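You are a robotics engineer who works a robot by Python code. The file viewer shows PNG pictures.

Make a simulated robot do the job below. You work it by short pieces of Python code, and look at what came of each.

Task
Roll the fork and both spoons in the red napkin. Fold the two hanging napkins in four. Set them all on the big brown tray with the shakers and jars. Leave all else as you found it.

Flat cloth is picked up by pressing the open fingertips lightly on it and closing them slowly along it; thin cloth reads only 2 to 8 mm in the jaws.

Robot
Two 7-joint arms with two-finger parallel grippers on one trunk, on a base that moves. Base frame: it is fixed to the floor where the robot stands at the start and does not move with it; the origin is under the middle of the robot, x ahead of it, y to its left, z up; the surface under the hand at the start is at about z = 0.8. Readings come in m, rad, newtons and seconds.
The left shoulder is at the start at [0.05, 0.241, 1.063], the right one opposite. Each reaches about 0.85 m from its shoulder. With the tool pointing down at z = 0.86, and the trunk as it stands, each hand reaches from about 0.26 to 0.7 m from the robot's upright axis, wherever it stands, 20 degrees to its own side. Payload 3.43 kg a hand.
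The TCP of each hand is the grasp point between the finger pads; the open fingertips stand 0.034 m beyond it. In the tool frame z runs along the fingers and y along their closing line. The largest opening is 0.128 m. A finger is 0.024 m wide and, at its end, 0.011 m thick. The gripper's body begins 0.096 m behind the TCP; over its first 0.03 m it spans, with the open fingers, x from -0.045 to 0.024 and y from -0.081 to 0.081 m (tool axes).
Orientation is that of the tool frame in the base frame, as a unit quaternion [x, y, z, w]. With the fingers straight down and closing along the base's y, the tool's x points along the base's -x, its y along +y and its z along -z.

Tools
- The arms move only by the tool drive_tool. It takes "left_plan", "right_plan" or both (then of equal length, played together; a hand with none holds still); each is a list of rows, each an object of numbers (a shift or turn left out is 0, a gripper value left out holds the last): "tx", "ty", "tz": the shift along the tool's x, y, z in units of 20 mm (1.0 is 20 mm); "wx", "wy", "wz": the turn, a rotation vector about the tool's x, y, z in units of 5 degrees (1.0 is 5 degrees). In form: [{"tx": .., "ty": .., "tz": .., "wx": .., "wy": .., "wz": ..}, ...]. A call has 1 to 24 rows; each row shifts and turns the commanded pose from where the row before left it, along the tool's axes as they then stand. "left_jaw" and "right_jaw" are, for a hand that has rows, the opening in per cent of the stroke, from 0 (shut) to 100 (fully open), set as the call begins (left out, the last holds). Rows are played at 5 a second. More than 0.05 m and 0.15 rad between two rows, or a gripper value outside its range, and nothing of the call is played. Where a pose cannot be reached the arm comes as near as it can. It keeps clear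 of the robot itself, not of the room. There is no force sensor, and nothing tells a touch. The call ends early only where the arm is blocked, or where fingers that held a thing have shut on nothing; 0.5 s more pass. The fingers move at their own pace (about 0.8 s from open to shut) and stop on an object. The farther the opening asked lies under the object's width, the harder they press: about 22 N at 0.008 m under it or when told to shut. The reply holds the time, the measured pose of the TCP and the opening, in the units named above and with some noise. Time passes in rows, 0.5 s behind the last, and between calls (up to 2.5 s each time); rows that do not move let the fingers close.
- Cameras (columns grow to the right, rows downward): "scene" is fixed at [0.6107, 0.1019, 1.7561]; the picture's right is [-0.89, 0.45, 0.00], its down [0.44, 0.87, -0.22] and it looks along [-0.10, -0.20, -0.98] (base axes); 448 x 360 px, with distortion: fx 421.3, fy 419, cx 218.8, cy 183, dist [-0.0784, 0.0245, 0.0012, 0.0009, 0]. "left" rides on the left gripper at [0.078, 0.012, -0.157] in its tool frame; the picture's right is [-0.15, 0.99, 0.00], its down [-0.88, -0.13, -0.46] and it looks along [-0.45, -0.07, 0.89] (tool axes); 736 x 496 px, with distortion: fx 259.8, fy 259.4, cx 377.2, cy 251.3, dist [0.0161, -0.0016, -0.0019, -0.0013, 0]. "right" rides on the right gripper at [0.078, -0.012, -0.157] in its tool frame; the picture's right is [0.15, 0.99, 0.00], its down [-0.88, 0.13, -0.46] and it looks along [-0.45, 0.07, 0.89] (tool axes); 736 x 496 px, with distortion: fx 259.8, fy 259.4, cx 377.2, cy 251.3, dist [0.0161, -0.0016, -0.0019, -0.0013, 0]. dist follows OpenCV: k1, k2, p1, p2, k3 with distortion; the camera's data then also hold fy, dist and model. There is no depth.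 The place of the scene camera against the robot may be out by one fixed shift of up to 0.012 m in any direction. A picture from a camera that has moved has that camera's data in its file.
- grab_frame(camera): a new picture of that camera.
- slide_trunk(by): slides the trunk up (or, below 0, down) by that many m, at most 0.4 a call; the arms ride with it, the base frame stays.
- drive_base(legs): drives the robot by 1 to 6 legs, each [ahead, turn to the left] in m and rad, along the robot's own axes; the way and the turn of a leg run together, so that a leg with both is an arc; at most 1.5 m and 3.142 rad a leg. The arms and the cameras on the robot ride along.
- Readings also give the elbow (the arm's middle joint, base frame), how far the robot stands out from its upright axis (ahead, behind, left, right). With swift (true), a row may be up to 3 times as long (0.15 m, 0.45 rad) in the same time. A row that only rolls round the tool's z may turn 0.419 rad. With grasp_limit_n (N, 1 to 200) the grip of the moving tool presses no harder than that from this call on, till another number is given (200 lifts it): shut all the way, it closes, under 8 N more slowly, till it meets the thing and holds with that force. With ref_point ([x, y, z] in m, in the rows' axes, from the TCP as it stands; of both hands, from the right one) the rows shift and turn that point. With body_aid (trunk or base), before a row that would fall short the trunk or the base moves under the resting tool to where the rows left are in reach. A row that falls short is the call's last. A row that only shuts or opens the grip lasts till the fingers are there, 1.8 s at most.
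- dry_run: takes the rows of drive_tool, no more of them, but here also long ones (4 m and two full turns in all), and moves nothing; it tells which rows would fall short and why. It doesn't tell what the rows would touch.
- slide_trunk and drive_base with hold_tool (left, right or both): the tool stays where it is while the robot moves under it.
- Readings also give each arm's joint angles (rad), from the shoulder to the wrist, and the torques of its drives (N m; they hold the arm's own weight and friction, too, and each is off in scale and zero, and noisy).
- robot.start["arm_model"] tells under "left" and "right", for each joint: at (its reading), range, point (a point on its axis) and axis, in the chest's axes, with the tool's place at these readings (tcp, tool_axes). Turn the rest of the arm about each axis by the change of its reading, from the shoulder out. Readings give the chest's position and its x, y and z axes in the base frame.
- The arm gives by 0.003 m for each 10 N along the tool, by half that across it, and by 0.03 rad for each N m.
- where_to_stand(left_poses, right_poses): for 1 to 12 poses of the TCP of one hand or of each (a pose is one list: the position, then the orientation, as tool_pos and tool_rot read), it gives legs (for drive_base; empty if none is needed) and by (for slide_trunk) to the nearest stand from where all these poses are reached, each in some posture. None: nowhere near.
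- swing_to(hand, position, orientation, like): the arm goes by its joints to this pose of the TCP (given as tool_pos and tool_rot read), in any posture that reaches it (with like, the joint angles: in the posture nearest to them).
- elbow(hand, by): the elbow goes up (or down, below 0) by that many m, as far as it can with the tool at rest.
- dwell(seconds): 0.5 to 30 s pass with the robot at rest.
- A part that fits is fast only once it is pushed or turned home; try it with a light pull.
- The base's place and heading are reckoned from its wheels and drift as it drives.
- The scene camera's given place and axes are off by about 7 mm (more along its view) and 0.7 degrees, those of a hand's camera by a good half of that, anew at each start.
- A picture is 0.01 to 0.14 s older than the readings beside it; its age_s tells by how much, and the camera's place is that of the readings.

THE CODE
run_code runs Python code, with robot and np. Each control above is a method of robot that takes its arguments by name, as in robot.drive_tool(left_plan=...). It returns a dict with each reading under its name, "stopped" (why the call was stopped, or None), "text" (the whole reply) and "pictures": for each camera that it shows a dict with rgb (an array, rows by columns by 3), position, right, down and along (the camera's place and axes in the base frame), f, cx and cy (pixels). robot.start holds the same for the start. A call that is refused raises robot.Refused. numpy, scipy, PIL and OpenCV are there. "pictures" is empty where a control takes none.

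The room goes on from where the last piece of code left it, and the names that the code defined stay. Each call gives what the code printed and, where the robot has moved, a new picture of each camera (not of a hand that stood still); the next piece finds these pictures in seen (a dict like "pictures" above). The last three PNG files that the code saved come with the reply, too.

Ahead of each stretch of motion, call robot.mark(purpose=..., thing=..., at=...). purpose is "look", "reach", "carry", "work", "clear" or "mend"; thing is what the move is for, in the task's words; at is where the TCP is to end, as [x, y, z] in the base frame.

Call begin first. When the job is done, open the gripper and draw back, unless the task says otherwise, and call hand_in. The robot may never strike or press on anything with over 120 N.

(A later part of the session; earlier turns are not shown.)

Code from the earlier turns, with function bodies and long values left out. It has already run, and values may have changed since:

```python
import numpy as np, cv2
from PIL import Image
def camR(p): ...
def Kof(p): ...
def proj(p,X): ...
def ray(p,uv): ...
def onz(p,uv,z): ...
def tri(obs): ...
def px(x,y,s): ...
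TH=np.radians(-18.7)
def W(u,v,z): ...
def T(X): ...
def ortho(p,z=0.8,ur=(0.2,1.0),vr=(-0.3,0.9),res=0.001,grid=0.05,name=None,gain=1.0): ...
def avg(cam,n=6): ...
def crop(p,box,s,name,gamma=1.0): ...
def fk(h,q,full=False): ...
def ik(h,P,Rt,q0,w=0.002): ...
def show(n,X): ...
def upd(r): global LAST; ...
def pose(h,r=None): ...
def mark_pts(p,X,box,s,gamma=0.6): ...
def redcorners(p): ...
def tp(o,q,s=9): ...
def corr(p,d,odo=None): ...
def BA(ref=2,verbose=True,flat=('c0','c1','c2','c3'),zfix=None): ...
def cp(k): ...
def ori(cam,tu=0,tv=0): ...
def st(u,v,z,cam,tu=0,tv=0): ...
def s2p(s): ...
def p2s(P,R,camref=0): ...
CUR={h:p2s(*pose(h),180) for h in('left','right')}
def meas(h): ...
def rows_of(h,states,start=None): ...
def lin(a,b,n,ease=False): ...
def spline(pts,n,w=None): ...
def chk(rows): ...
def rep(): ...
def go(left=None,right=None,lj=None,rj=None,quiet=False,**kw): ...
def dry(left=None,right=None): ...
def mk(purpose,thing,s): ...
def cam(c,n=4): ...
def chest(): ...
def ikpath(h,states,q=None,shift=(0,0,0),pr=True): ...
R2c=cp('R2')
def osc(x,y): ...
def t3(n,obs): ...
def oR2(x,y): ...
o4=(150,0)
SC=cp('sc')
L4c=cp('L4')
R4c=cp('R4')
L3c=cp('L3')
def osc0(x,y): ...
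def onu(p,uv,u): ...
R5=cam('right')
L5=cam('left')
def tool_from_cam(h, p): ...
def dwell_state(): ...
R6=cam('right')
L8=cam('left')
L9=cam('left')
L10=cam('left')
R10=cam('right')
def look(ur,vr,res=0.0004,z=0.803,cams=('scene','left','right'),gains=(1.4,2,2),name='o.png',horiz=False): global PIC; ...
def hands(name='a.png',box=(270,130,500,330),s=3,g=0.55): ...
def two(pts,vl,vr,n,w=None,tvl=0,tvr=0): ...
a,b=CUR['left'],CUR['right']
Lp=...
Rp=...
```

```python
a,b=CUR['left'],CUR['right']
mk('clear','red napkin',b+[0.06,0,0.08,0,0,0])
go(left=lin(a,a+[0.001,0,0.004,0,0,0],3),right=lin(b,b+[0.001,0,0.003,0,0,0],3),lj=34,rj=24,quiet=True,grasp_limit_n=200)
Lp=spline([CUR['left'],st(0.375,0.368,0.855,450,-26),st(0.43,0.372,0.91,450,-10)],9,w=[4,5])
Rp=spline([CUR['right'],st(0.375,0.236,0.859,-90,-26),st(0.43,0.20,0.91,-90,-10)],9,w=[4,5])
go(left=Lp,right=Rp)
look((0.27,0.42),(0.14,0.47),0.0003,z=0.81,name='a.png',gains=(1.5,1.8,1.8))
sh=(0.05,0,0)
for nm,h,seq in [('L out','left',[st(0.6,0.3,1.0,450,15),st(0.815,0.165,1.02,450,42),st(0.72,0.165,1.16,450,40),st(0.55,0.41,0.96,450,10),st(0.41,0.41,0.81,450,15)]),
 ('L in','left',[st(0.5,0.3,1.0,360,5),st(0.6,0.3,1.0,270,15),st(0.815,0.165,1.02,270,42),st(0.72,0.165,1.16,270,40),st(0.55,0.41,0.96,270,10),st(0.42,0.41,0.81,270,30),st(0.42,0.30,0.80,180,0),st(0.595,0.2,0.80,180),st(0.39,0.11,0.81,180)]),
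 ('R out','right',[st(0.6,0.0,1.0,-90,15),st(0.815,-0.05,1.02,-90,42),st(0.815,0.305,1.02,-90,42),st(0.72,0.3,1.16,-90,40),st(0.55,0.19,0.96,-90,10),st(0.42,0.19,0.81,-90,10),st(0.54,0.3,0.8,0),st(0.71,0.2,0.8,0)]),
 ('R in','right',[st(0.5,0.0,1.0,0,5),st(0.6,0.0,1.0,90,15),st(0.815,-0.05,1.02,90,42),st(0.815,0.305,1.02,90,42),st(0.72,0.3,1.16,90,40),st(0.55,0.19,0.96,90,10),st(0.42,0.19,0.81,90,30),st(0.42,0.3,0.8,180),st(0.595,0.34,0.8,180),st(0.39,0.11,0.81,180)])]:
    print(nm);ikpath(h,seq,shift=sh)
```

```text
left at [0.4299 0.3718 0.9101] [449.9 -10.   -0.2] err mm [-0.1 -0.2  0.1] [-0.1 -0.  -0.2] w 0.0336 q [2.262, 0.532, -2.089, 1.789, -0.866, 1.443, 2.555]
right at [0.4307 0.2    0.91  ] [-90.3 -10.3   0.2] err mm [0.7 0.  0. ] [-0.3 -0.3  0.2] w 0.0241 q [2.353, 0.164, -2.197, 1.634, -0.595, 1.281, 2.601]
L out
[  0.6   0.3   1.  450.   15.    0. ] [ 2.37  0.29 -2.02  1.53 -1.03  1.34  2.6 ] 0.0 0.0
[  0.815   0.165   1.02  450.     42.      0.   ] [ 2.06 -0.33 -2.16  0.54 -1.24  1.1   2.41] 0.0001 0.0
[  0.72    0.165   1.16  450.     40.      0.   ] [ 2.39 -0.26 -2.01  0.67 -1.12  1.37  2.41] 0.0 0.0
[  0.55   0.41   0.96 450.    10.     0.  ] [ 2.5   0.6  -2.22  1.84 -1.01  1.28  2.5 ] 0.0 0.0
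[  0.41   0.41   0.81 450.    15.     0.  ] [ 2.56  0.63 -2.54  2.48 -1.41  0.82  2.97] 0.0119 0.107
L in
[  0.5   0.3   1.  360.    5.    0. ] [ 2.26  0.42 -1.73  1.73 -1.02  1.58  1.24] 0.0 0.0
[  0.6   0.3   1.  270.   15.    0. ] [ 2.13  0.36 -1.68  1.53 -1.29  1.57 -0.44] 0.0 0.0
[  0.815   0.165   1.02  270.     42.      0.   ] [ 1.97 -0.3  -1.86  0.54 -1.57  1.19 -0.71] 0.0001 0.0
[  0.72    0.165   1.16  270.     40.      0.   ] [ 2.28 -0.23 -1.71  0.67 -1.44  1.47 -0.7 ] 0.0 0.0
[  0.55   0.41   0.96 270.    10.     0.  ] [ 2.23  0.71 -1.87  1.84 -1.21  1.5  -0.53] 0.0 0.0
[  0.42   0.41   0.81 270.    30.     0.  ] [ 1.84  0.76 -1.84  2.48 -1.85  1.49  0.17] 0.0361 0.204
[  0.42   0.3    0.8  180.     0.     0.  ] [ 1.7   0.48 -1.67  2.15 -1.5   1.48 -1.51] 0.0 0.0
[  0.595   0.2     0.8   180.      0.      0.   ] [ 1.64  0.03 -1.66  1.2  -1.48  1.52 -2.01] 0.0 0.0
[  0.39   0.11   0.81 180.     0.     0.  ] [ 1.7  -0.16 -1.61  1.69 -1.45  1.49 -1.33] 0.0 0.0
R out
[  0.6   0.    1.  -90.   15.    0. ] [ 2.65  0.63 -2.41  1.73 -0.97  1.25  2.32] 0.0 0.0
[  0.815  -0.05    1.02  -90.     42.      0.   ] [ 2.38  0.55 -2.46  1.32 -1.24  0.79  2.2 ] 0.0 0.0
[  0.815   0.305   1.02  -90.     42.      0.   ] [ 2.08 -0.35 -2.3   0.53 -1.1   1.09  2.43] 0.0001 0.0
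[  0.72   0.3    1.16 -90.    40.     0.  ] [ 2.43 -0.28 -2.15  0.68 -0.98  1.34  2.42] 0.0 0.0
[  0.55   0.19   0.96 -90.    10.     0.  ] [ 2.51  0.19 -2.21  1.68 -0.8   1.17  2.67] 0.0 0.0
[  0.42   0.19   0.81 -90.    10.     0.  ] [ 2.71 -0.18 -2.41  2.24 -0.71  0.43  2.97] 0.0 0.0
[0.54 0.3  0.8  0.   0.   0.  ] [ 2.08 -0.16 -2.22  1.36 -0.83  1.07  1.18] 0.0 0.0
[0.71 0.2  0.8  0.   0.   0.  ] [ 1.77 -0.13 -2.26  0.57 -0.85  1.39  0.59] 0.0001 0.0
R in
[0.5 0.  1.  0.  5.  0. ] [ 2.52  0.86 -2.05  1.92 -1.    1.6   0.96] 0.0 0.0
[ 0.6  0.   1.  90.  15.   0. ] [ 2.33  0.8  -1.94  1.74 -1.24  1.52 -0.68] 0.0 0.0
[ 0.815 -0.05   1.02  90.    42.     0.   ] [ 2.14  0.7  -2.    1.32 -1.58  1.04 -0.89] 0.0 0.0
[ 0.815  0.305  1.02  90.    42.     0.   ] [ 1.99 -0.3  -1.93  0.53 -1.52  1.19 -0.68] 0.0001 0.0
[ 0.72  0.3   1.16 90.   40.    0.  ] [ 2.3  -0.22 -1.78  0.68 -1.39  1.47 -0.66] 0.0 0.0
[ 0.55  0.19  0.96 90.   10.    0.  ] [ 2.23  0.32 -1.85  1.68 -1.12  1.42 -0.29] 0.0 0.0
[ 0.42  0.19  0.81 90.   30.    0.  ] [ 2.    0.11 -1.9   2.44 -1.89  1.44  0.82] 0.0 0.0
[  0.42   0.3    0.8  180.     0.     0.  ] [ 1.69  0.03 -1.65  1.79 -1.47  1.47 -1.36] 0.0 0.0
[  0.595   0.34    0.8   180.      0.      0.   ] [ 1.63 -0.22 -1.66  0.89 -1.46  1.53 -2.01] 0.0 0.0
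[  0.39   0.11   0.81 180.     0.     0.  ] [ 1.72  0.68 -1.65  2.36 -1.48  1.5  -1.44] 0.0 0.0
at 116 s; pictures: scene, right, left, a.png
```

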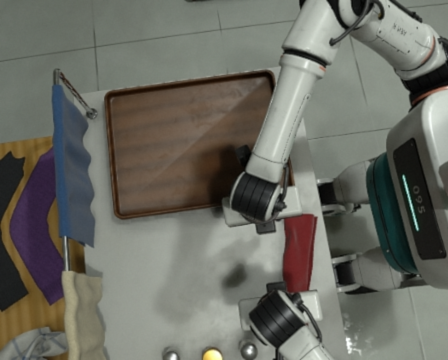

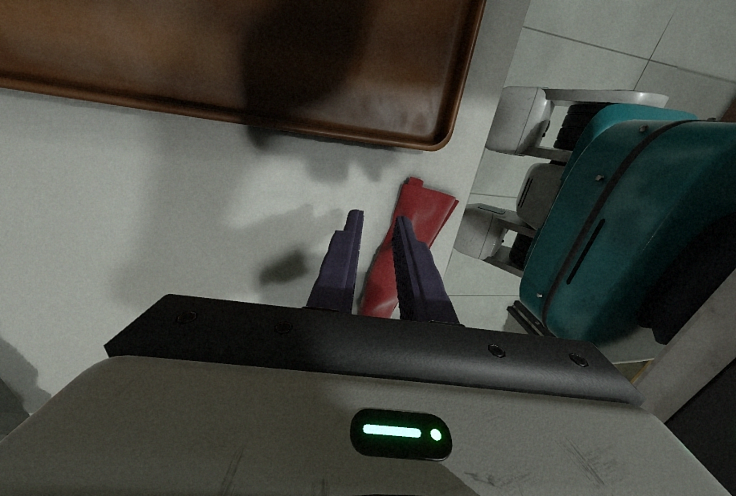

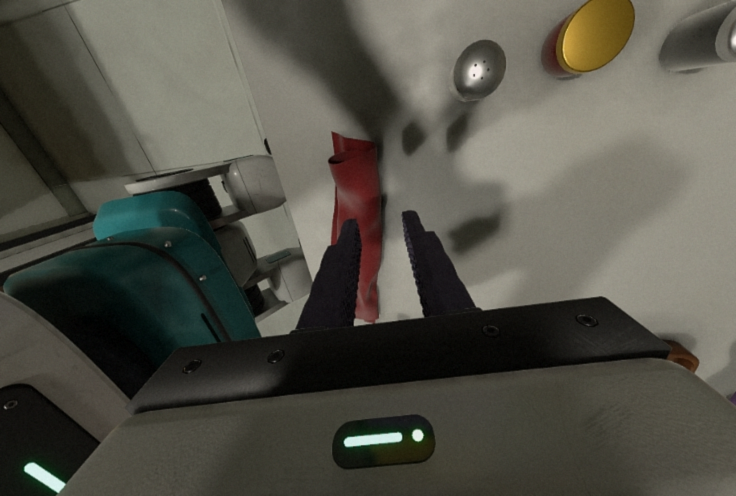

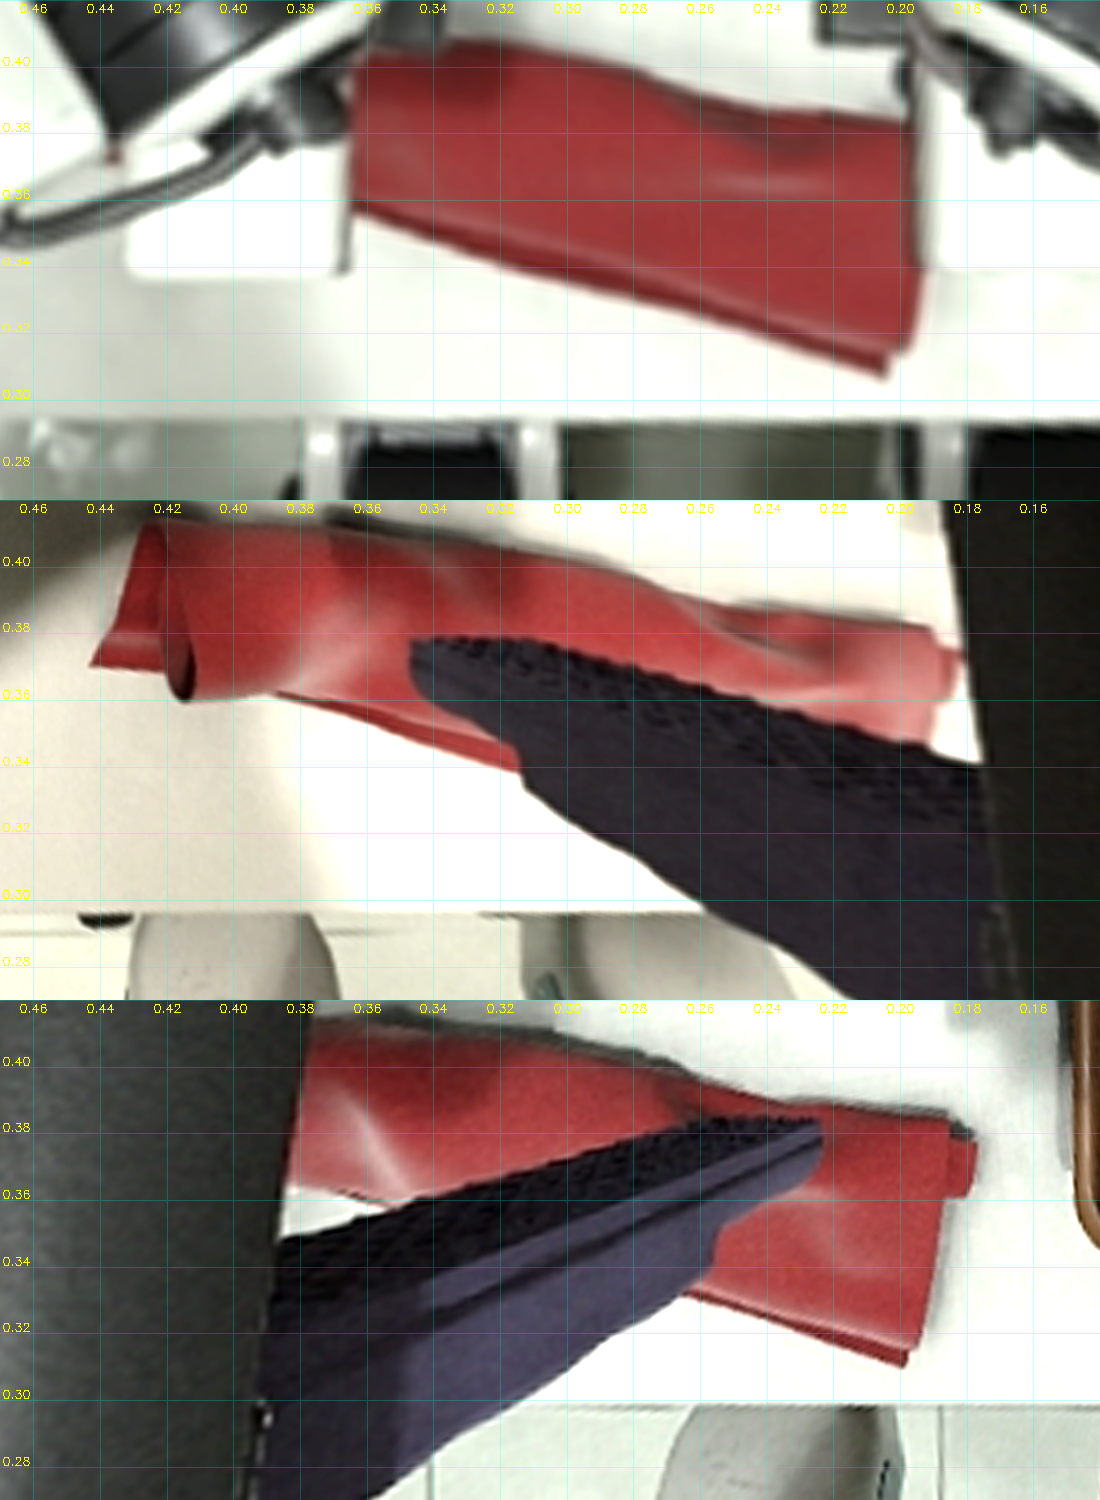

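```python
sh=(0.063,0,0)
for tu in(25,35,45):
    print('tu',tu)
    ikpath('left',[st(0.6,0.3,1.0,450,15),st(0.815,0.165,1.02,450,38),st(0.72,0.165,1.16,450,38),st(0.72,0.41,0.96,450,38),st(0.64,0.41,0.87,450,tu),st(0.57,0.41,0.815,450,tu)],shift=sh)
    ikpath('right',[st(0.5,0.0,1.0,0,5),st(0.6,0.0,1.0,90,15),st(0.72,0.19,0.96,90,38),st(0.57,0.19,0.815,90,tu)],shift=sh)
ikpath('left',[st(0.6,0.4,0.85,420,15),st(0.70,0.295,0.80,360,0),st(0.70,0.295,0.96,360,0),st(0.54,0.30,0.82,360,0,-35),st(0.70,0.11,0.82,360,0,-35),st(0.52,0.11,0.82,360,0,-35)],shift=sh)
ikpath('right',[st(0.5,0.0,1.0,0,5),st(0.6,0.0,1.0,90,15),st(0.585,0.295,0.80,180,0),st(0.585,0.295,0.96,180,0),st(0.425,0.30,0.82,180,0,-35),st(0.585,0.11,0.82,180,0,-35),st(0.405,0.11,0.82,180,0,-35)],shift=sh)
```

```text
tu 25
[  0.6   0.3   1.  450.   15.    0. ] [ 2.39  0.31 -2.02  1.59 -1.03  1.34  2.63] 0.0 0.0
[  0.815   0.165   1.02  450.     38.      0.   ] [ 2.05 -0.36 -2.13  0.46 -1.19  1.19  2.34] 0.0001 0.001
[  0.72    0.165   1.16  450.     38.      0.   ] [ 2.4  -0.25 -1.99  0.68 -1.09  1.4   2.41] 0.0 0.0
[  0.72   0.41   0.96 450.    38.     0.  ] [ 2.38  0.53 -2.3   1.76 -1.55  0.89  2.73] 0.0 0.0
[  0.64   0.41   0.87 450.    25.     0.  ] [ 2.33  0.56 -2.35  1.93 -1.5   0.91  2.78] 0.0 0.0
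[  0.57    0.41    0.815 450.     25.      0.   ] [ 1.78  0.86 -1.82  2.22 -1.95  1.32  2.97] 0.0001 0.001
[0.5 0.  1.  0.  5.  0. ] [ 2.53  0.88 -2.03  1.96 -1.    1.61  0.99] 0.0 0.0
[ 0.6  0.   1.  90.  15.   0. ] [ 2.34  0.82 -1.93  1.79 -1.24  1.53 -0.65] 0.0 0.0
[ 0.72  0.19  0.96 90.   38.    0.  ] [ 2.13  0.29 -1.94  1.61 -1.7   1.19 -0.18] 0.0 0.0
[ 0.57   0.19   0.815 90.    25.     0.   ] [ 2.01  0.3  -2.01  2.03 -1.78  1.19  0.23] 0.0 0.0
tu 35
[  0.6   0.3   1.  450.   15.    0. ] [ 2.39  0.31 -2.02  1.59 -1.03  1.34  2.63] 0.0 0.0
[  0.815   0.165   1.02  450.     38.      0.   ] [ 2.05 -0.36 -2.13  0.46 -1.19  1.19  2.34] 0.0001 0.001
[  0.72    0.165   1.16  450.     38.      0.   ] [ 2.4  -0.25 -1.99  0.68 -1.09  1.4   2.41] 0.0 0.0
[  0.72   0.41   0.96 450.    38.     0.  ] [ 2.38  0.53 -2.3   1.76 -1.55  0.89  2.73] 0.0 0.0
[  0.64   0.41   0.87 450.    35.     0.  ] [ 2.02  0.78 -1.99  2.1  -1.96  1.17  2.97] 0.0001 0.001
[  0.57    0.41    0.815 450.     35.      0.   ] [ 1.34  0.91 -1.43  2.36 -2.31  1.54  2.97] 0.0001 0.0
[0.5 0.  1.  0.  5.  0. ] [ 2.53  0.88 -2.03  1.96 -1.    1.61  0.99] 0.0 0.0
[ 0.6  0.   1.  90.  15.   0. ] [ 2.34  0.82 -1.93  1.79 -1.24  1.53 -0.65] 0.0 0.0
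[ 0.72  0.19  0.96 90.   38.    0.  ] [ 2.13  0.29 -1.94  1.61 -1.7   1.19 -0.18] 0.0 0.0
[ 0.57   0.19   0.815 90.    35.     0.   ] [ 1.97  0.27 -2.02  2.15 -2.03  1.29  0.45] 0.0 0.0
tu 45
[  0.6   0.3   1.  450.   15.    0. ] [ 2.39  0.31 -2.02  1.59 -1.03  1.34  2.63] 0.0 0.0
[  0.815   0.165   1.02  450.     38.      0.   ] [ 2.05 -0.36 -2.13  0.46 -1.19  1.19  2.34] 0.0001 0.001
[  0.72    0.165   1.16  450.     38.      0.   ] [ 2.4  -0.25 -1.99  0.68 -1.09  1.4   2.41] 0.0 0.0
[  0.72   0.41   0.96 450.    38.     0.  ] [ 2.38  0.53 -2.3   1.76 -1.55  0.89  2.73] 0.0 0.0
[  0.64   0.41   0.87 450.    45.     0.  ] [ 1.56  0.88 -1.57  2.24 -2.35  1.41  2.97] 0.0001 0.001
[  0.57    0.41    0.815 450.     45.      0.   ] [ 1.08  0.92 -1.32  2.47 -2.65  1.59  2.97] 0.0 0.0
[0.5 0.  1.  0.  5.  0. ] [ 2.53  0.88 -2.03  1.96 -1.    1.61  0.99] 0.0 0.0
[ 0.6  0.   1.  90.  15.   0. ] [ 2.34  0.82 -1.93  1.79 -1.24  1.53 -0.65] 0.0 0.0
[ 0.72  0.19  0.96 90.   38.    0.  ] [ 2.13  0.29 -1.94  1.61 -1.7   1.19 -0.18] 0.0 0.0
[ 0.57   0.19   0.815 90.    45.     0.   ] [ 1.9   0.22 -2.05  2.24 -2.27  1.46  0.63] 0.0 0.0
[  0.6    0.4    0.85 420.    15.     0.  ] [ 2.19  0.61 -2.18  1.91 -1.41  1.1   2.19] 0.0 0.0
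[  0.7     0.295   0.8   360.      0.      0.   ] [ 1.74  0.06 -1.95  0.85 -1.2   1.42  0.7 ] 0.0001 0.001
[  0.7     0.295   0.96  360.      0.      0.   ] [ 1.96 -0.04 -1.86  0.58 -1.11  1.73  0.58] 0.0 0.0
[  0.54   0.3    0.82 360.     0.   -35.  ] [ 1.73  0.86 -1.84  1.9  -1.11  0.91  0.83] 0.0 0.0
[  0.7    0.11   0.82 360.     0.   -35.  ] [ 1.58 -0.01 -1.7   0.75 -0.97  1.1   0.59] 0.0001 0.0
[  0.52   0.11   0.82 360.     0.   -35.  ] [ 1.77  0.3  -1.87  1.77 -1.26  0.71  1.3 ] 0.0 0.0
[0.5 0.  1.  0.  5.  0. ] [ 2.53  0.88 -2.03  1.96 -1.    1.61  0.99] 0.0 0.0
[ 0.6  0.   1.  90.  15.   0. ] [ 2.34  0.82 -1.93  1.79 -1.24  1.53 -0.65] 0.0 0.0
[  0.585   0.295   0.8   180.      0.      0.   ] [ 1.77 -0.04 -1.84  1.23 -1.28  1.38 -1.9 ] 0.0 0.0
[  0.585   0.295   0.96  180.      0.      0.   ] [ 2.01 -0.07 -1.68  1.05 -1.13  1.67 -2.  ] 0.0 0.0
[  0.425   0.3     0.82  180.      0.    -35.   ] [ 1.65 -0.37 -1.67  1.3  -1.39  1.98 -1.43] 0.0159 0.093
[  0.585   0.11    0.82  180.      0.    -35.   ] [ 1.71  0.06 -1.84  1.33 -1.56  1.94 -1.9 ] 0.0 0.0
[  0.405   0.11    0.82  180.      0.    -35.   ] [ 1.76  0.09 -1.79  1.97 -1.3   1.9  -1.26] 0.0 0.0
at 116 s; pictures: none, as the robot has not moved
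```

```python
def sync():
    for h in('left','right'): CUR[h]=meas(h)
Lh=st(0.755,0.178,1.085,270,38,-3);Rh=st(0.755,-0.060,1.085,90,38,3)
mk('reach','blue hanging napkin',Rh)
r=upd(robot.drive_base(legs=[[0.06,0]]));sync()
x,y,hd=r['robot x, y, heading'];print(T([x,y,0]),np.degrees(hd-TH));print(CUR)
Lp=spline([CUR['left'],st(0.60,0.30,1.01,365,12,0),Lh],24,w=[1,1]);Rp=spline([CUR['right'],st(0.60,0.045,1.01,-5,12,0),Rh],24,w=[1,1])
chk(rows_of('left',Lp));chk(rows_of('right',Rp))
dry(left=Lp[1::2]+[st(0.815,0.178,1.02,270,38,-3)],right=Rp[1::2]+[st(0.815,-0.06,1.02,90,38,3)])
```

```text
[0.10591079 0.22450809 0.        ] 1.5685619255883871
{'left': array([  0.4905973 ,   0.3734664 ,   0.91032653, 449.90096337, -10.096119  ,  -0.09174947]), 'right': array([  0.49119491,   0.20131744,   0.91052278, -90.3289683 , -10.0587641 ,   0.1824819 ])}
Traceback (most recent call last):
  File "code52", line 9, in <module>
    chk(rows_of('left',Lp));chk(rows_of('right',Rp))
    ~~~^^^^^^^^^^^^^^^^^^^^
  File "code11", line 36, in chk
    assert a<=0.05 and b<=0.15,(a,b)
           ^^^^^^^^^^^^^^^^^^^
AssertionError: (np.float64(0.018243954491887867), np.float64(0.15098071753212303))
at 117 s; pictures: scene, right, left
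```

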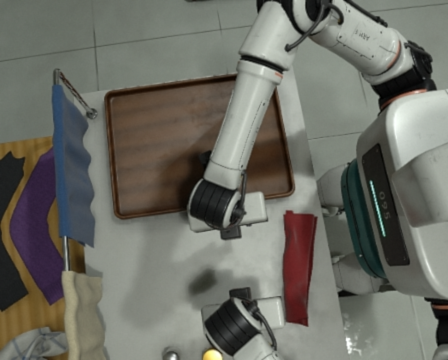

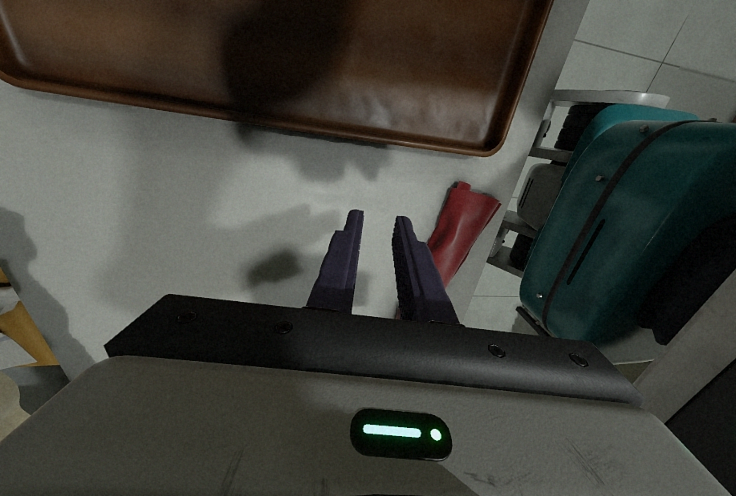

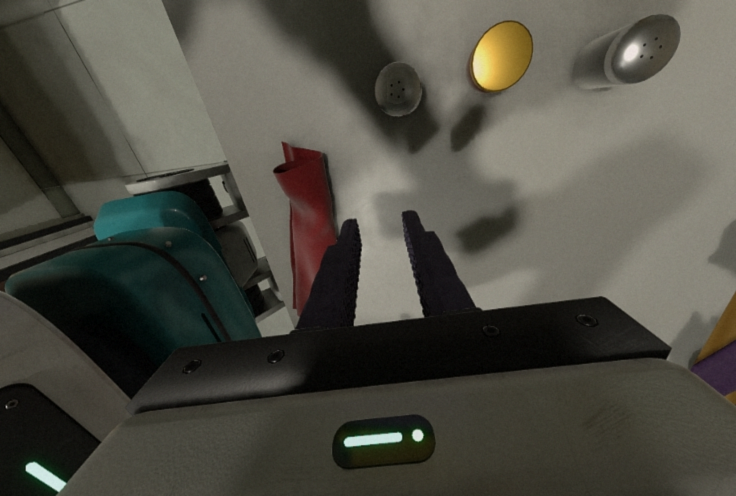

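```python
Lp=spline([CUR['left'],st(0.62,0.28,1.01,360,14,-1),Lh],26,w=[1,1]);Rp=spline([CUR['right'],st(0.62,0.045,1.01,0,14,1),Rh],26,w=[1,1])
chk(rows_of('left',Lp));chk(rows_of('right',Rp))
dry(left=Lp[1::2]+[st(0.815,0.178,1.02,270,38,-3)],right=Rp[1::2]+[st(0.815,-0.06,1.02,90,38,3)])
```

```text
every row is in reach
at 117 s; pictures: scene
```

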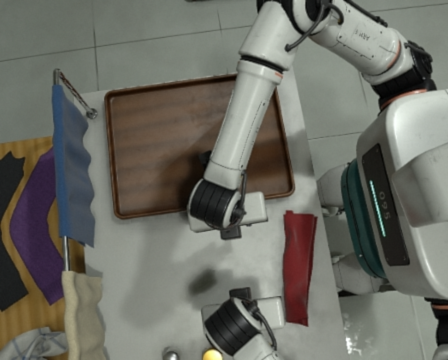

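```python
go(left=Lp,right=Rp,lj=40,rj=40)
PL,PR,PS=cam('left',6),cam('right',6),cam('scene',6)
crop(PL,(60,0,736,330),2,'a.png',0.6);crop(PR,(0,0,676,330),2,'b.png',0.6)
```

```text
left at [0.7544 0.1785 1.085 ] [269.9  38.1  -2.9] err mm [-0.6  0.5 -0. ] [-0.1  0.1  0.1] w 0.0396 q [2.142, -0.091, -1.717, 0.906, -1.524, 1.347, -0.599]
right at [ 0.755  -0.0599  1.0848] [89.9 37.9  2.9] err mm [-0.   0.1 -0.2] [-0.1 -0.1 -0.1] w 0.0401 q [2.295, 0.817, -1.913, 1.424, -1.454, 1.264, -0.969]
at 125 s; pictures: scene, right, left, a.png, b.png
```

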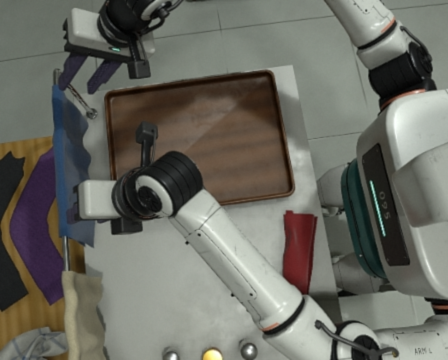

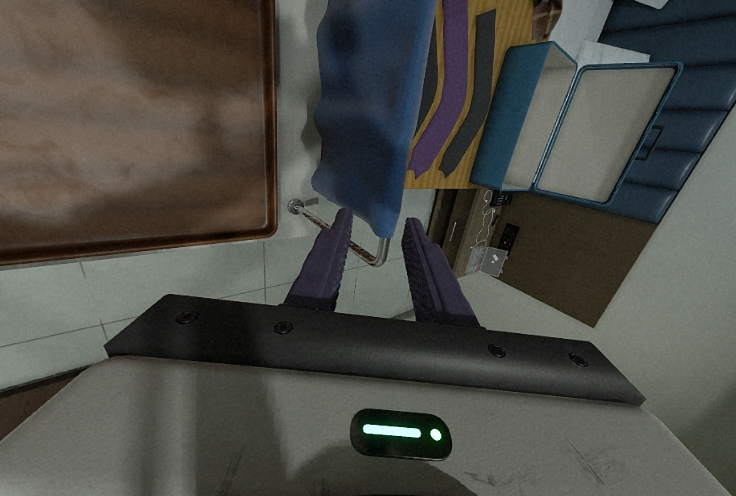

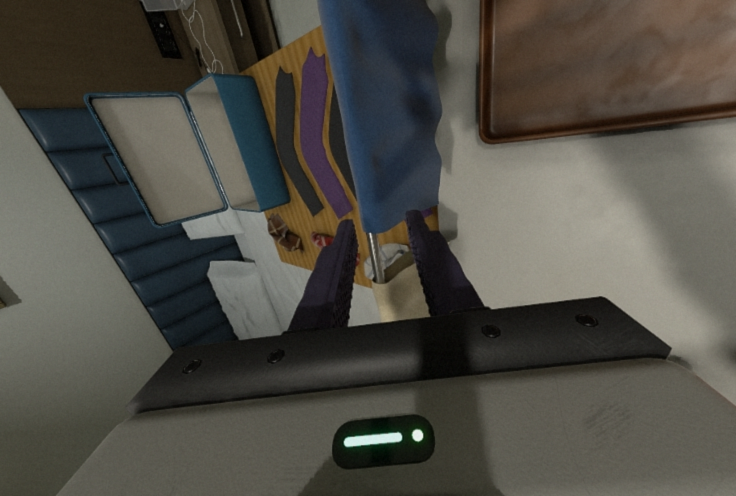

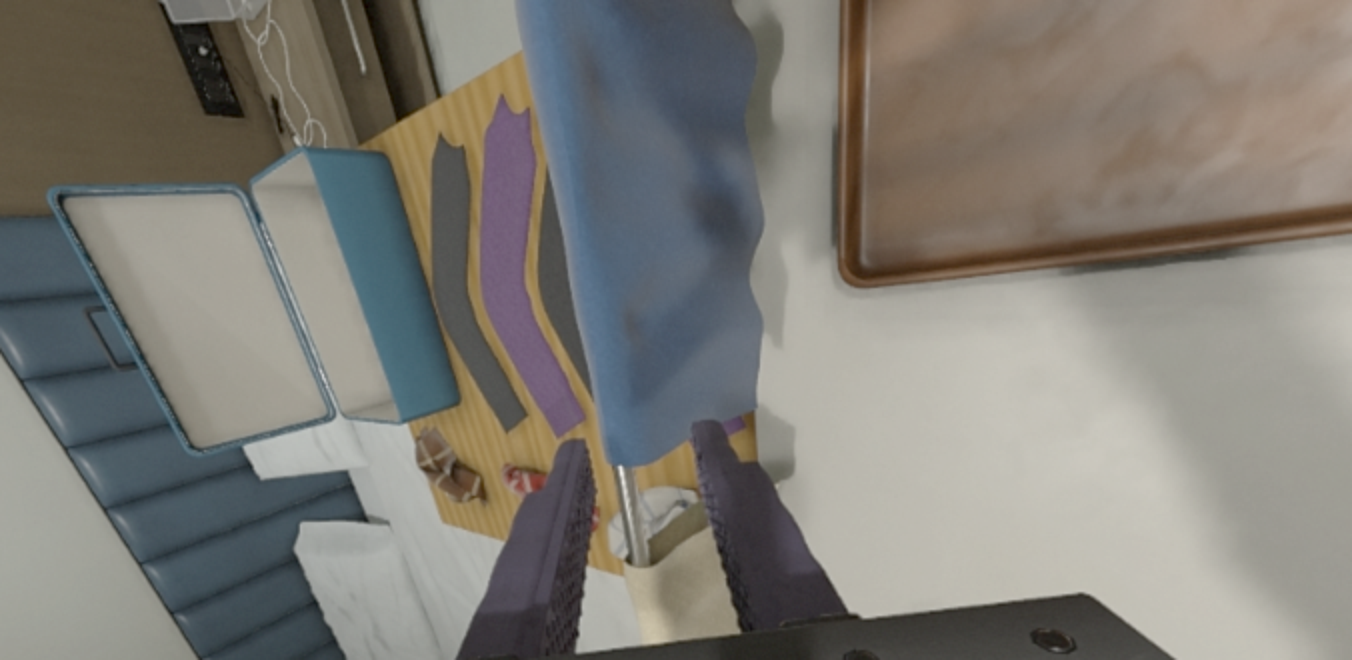

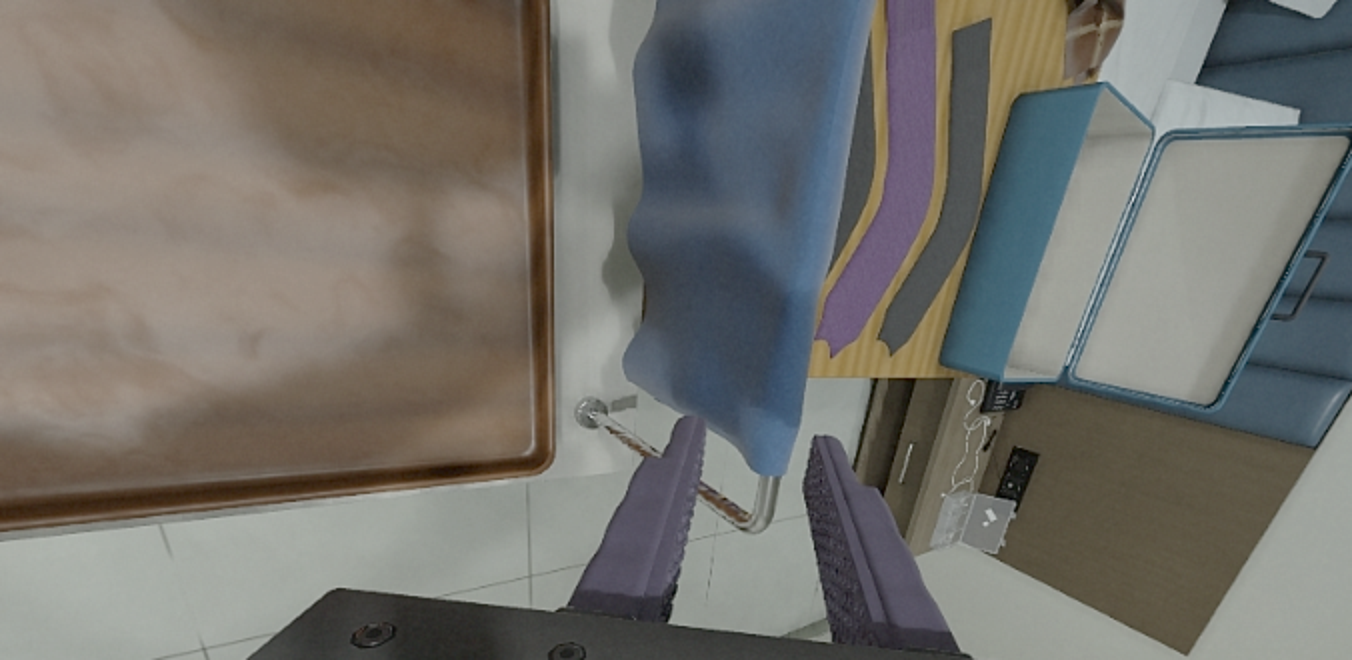

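```python
s0=np.array([30,55])
t3('rail@blueL',[(PL,tp((60,0),(624,466),2)),(SC,tp(s0,(141,724),4))])
t3('rail@beigeR',[(PL,tp((60,0),(641,566),2)),(SC,tp(s0,(149,864),4))])
t3('rail@blueR',[(PR,tp((0,0),(770,477),2)),(SC,tp(s0,(106,123),4))])
t3('frontL',[(PL,tp((60,0),(756,411),2)),(SC,tp(s0,(257,770),4))])
t3('frontR',[(PR,tp((0,0),(625,375),2)),(R4c,tp(o4,(431,244),3))])
t3('backR',[(R5,(304,22.5)),(R4c,tp(o4,(313,167),3))])
for z in(0.88,0.89,0.90): show('backL',onz(SC,tp(s0,(221,763),4),z))
show('post',onz(PR,tp((0,0),(590,412),2),0.804))
crop(PL,(330,190,460,320),7,'a.png',0.6);crop(PR,(300,170,430,280),7,'b.png',0.6)
crop(PS,(50,215,115,300),10,'c.png',0.7)
```

```text
rail@blueL [0.8009 0.2023 1.0469] [0.0017, 0.0017]
rail@beigeR [0.8015 0.2625 1.0466] [0.0018, 0.0018]
rail@blueR [ 0.8046 -0.0903  1.0427] [0.0019, 0.0019]
frontL [0.793  0.2135 0.9112] [0.0003, 0.0003]
frontR [ 0.7981 -0.0762  0.8875] [0.0009, 0.0009]
backR [ 0.8095 -0.0841  0.9049] [0.0003, 0.0003]
backL [0.8207 0.204  0.88  ]
backL [0.8176 0.2052 0.89  ]
backL [0.8144 0.2063 0.9   ]
post [ 0.8084 -0.1269  0.804 ]
at 125 s; pictures: a.png, b.png, c.png
```

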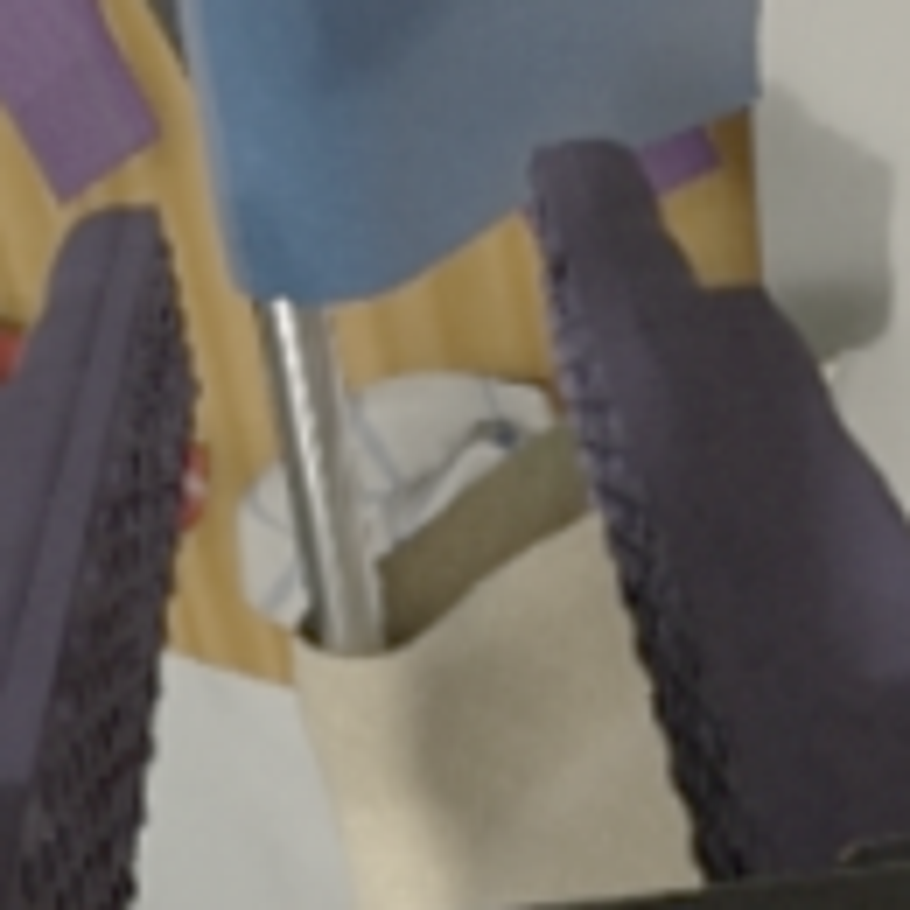

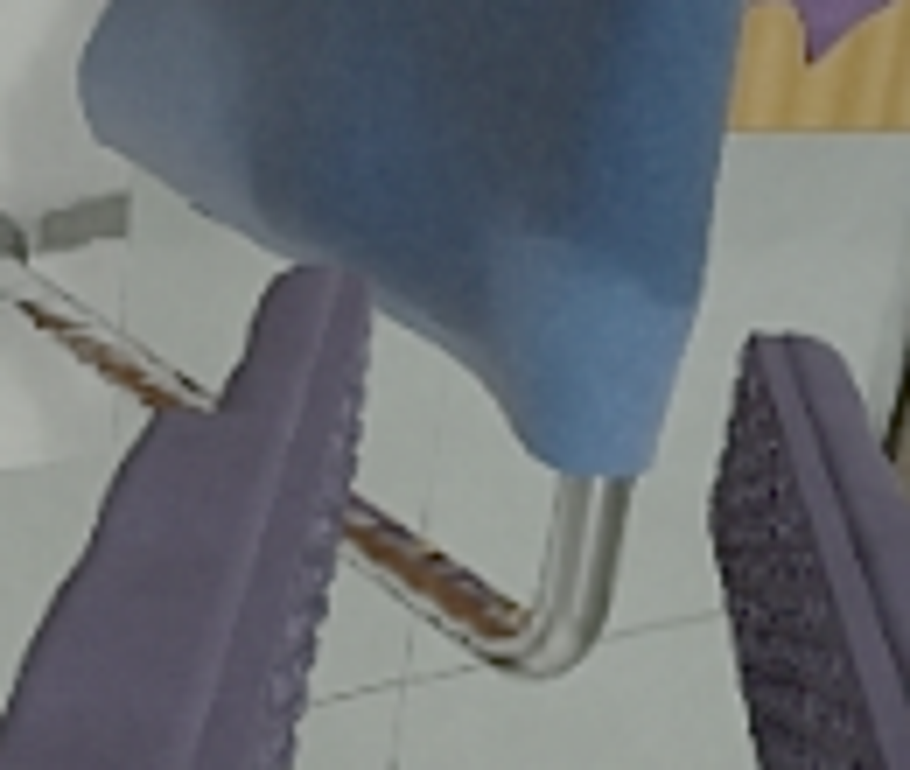

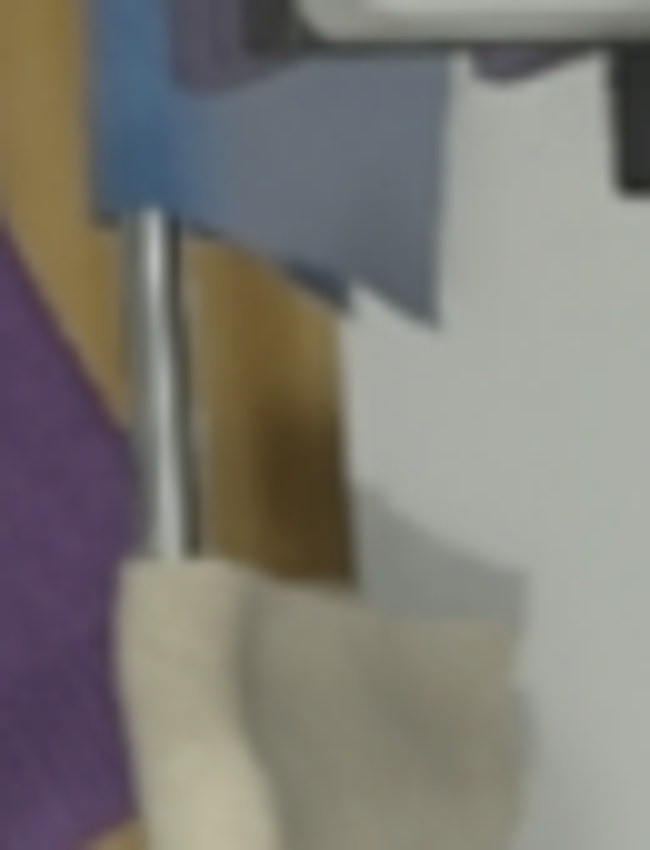

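```python
X=[onz(SC,tp(s0,(221,763),4),z) for z in(0.87,0.88,0.89,0.90,0.91,0.92)]+[W(0.793,0.2135,0.9112)]
ims=[]
for n,p in dict(L4=L4c,L5=L5,L8=L8,L9=L9,L10=L10,R10=R10,R6=R6,R2=R2c,PL=PL,PR=PR,L3=L3c,L2=cp('L2')).items():
    uv=proj(p,X[3]);print(n,np.round(uv))
    if -10<uv[0]<750 and -10<uv[1]<500:
        x,y=uv.astype(int);t=mark_pts(p,X,(x-40,y-40,x+40,y+40),5,0.55);cv2.putText(t,n,(3,16),0,0.6,(0,255,255),2);ims.append(t)
while len(ims)%4: ims.append(ims[0]*0)
Image.fromarray(np.vstack([np.hstack(ims[i:i+4]) for i in range(0,len(ims),4)])).save('a.png')
for u in(0.806,0.808,0.81): show('L',onu(PL,tp((60,0),(624,466),2),u));show('   R',onu(PR,tp((0,0),(770,477),2),u))
```

```text
L4 [599. 330.]
L5 [696. 394.]
L8 [919. 362.]
L9 [548. 309.]
L10 [879. 286.]
R10 [-110.   -9.]
R6 [300. 452.]
R2 [-10000. -10000.]
PL [427. 198.]
PR [ 347. -104.]
L3 [176. 415.]
L2 [-10000. -10000.]
L [0.806  0.2066 1.0395]
   R [ 0.806  -0.0928  1.0422]
L [0.808  0.2077 1.0373]
   R [ 0.808  -0.0938  1.0401]
L [0.81   0.2087 1.0351]
   R [ 0.81   -0.0949  1.0381]
at 125 s; pictures: a.png
```

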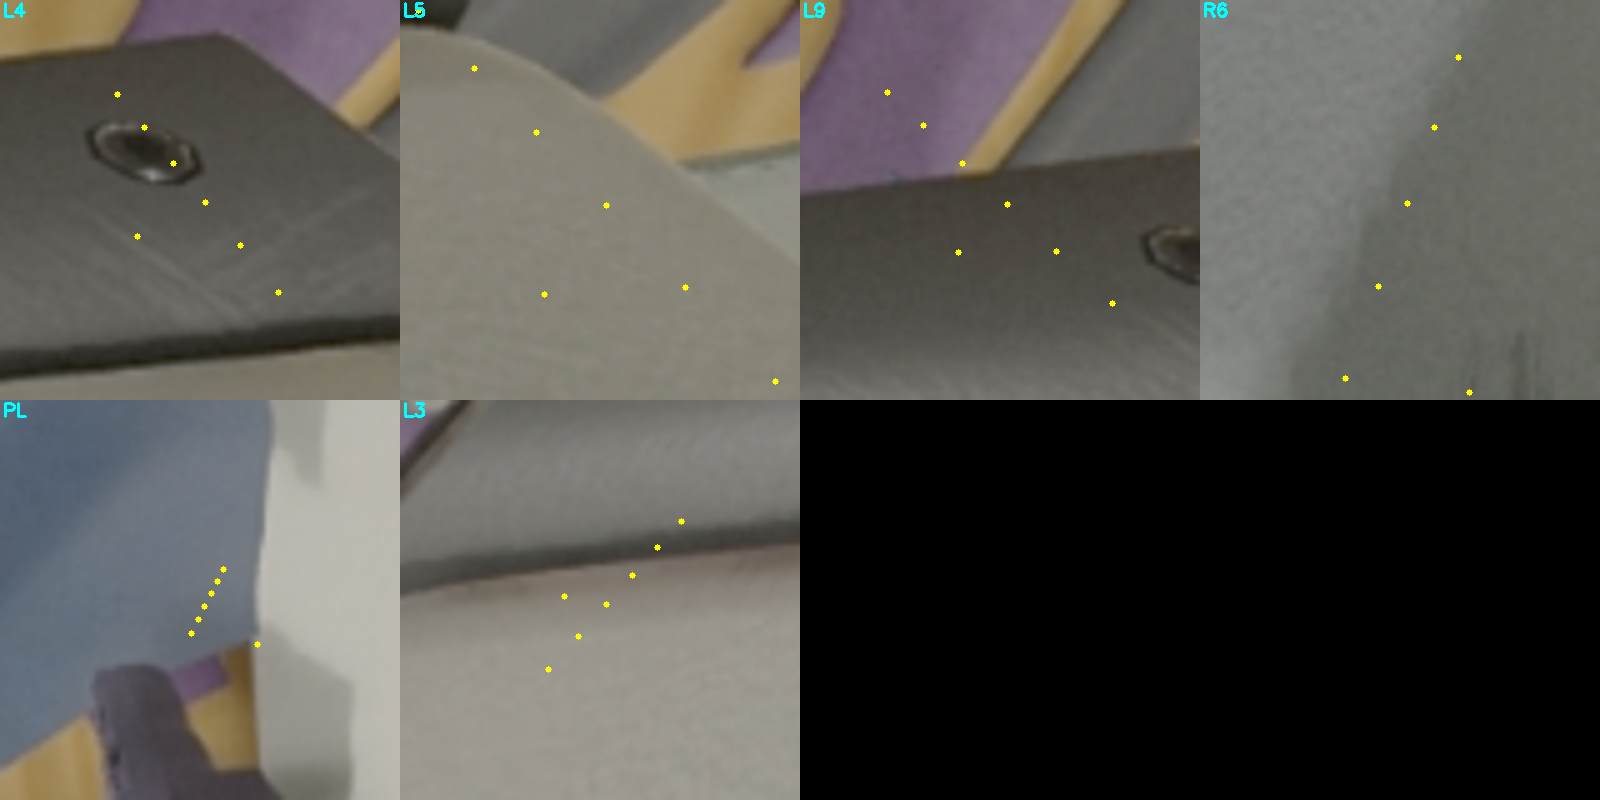

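```python
ims=[ortho(p,z=0.824,ur=(0.70,0.83),vr=(0.08,0.24),res=0.0003,grid=0.01,gain=g) for p,g in((PL,1.6),(PS,1.4),(L3c,1.8))]
ims2=[ortho(p,z=0.824,ur=(0.70,0.83),vr=(-0.22,-0.06),res=0.0003,grid=0.01,gain=g) for p,g in((PR,1.6),(PS,1.4),(R4c,2.2))]
Image.fromarray(np.vstack([np.hstack(ims),np.hstack(ims2)])).save('a.png')
print(T(PL['position']),T(PR['position']))
for u in(0.79,0.795,0.80): show('frontL PL',onu(PL,tp((330,190),(760,97),7),u));show('    sc',onu(PS,tp((50,215),(441,332),10),u))
```

```text
[0.63005663 0.11544255 1.23197899] [0.62621691 0.00394851 1.22919415]
frontL PL [0.79   0.2093 0.9162]
    sc [0.79   0.216  0.9224]
frontL PL [0.795  0.2123 0.9063]
    sc [0.795  0.2142 0.9053]
frontL PL [0.8    0.2152 0.8965]
    sc [0.8    0.2124 0.8882]
at 125 s; pictures: a.png
```

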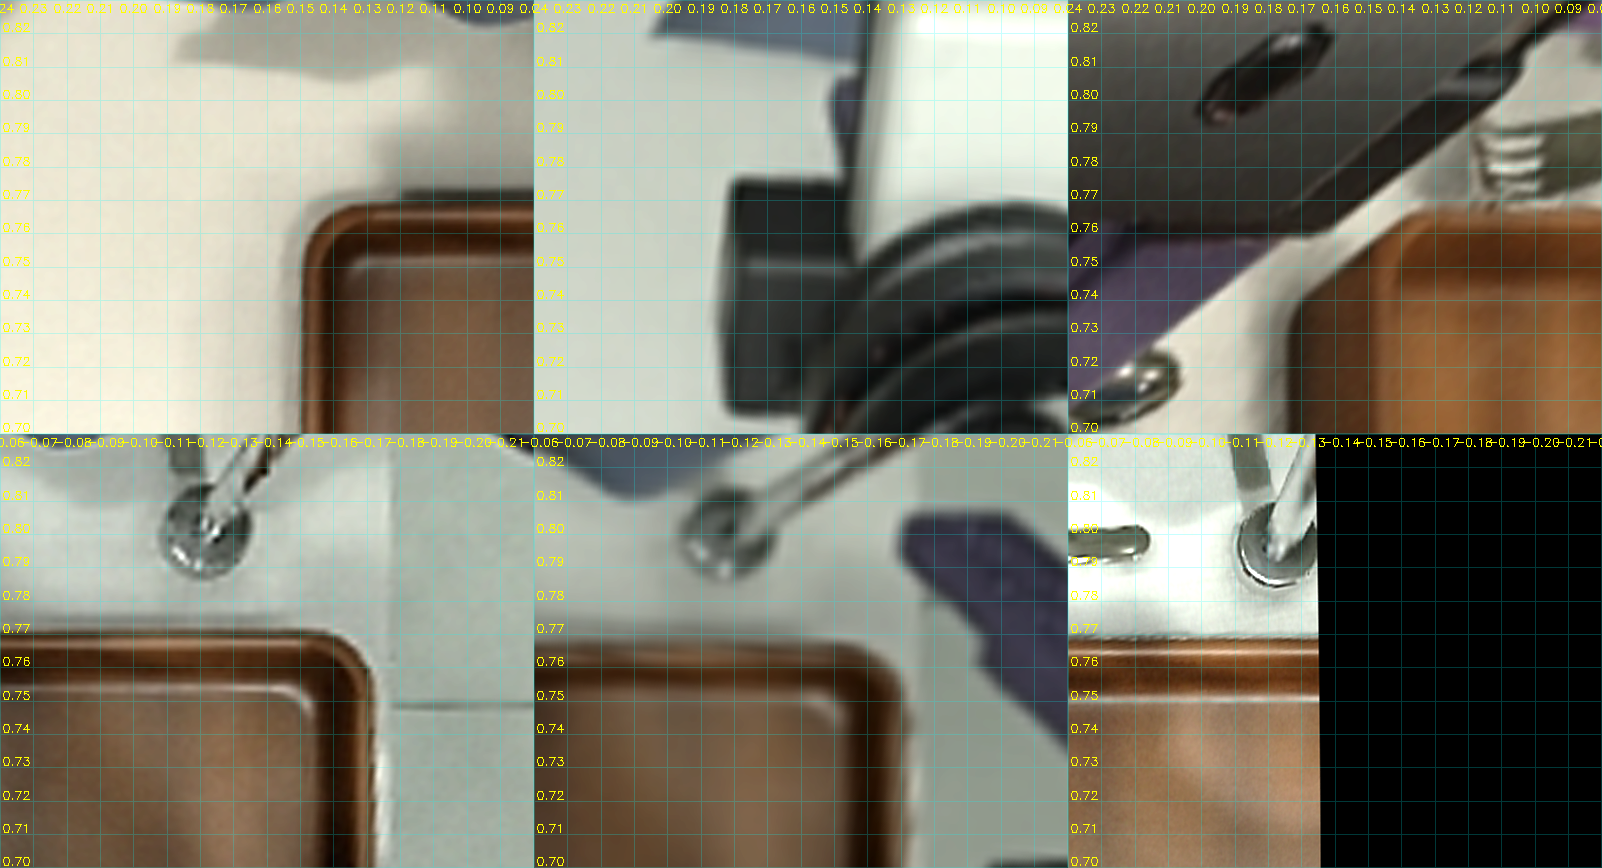

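```python
def railst(h,v,d,lat,tu=38,c=None):
    c=c or RC[h];t=np.radians(tu)
    ax=np.array([np.sin(t),-np.cos(t)]);up=np.array([np.cos(t),np.sin(t)])
    p=np.array(c)+d*ax+lat*up
    return st(p[0],v,p[1],270 if h=='left' else 90,tu,-2 if h=='left' else 2)
RC={'left':(0.807,1.0384),'right':(0.8085,1.0395)}
vl,vr=0.180,-0.066
Lg=railst('left',vl,0.016,-0.004);Rg=railst('right',vr,0.011,0.003)
Lp=spline([CUR['left'],railst('left',vl,-0.02,-0.002),Lg],9,w=[4,5]);Rp=spline([CUR['right'],railst('right',vr,-0.02,0.001),Rg],9,w=[4,5])
dry(left=Lp,right=Rp)
mk('reach','blue hanging napkin',Rg)
go(left=Lp,right=Rp)
hands('a.png',box=(280,130,480,330),s=4)
```

```text
every row is in reach
left at [0.8139 0.1803 1.0236] [270.   38.1  -2.1] err mm [0.2 0.3 0.2] [ 0.   0.1 -0.1] w 0.0396 q [1.976, -0.213, -1.768, 0.618, -1.567, 1.243, -0.742]
right at [ 0.8175 -0.0662  1.0331] [89.9 37.8  2.3] err mm [-0.1 -0.2  0.4] [-0.1 -0.2  0.3] w 0.0401 q [2.124, 0.712, -1.918, 1.213, -1.478, 1.141, -1.058]
at 127 s; pictures: scene, right, left, a.png
```

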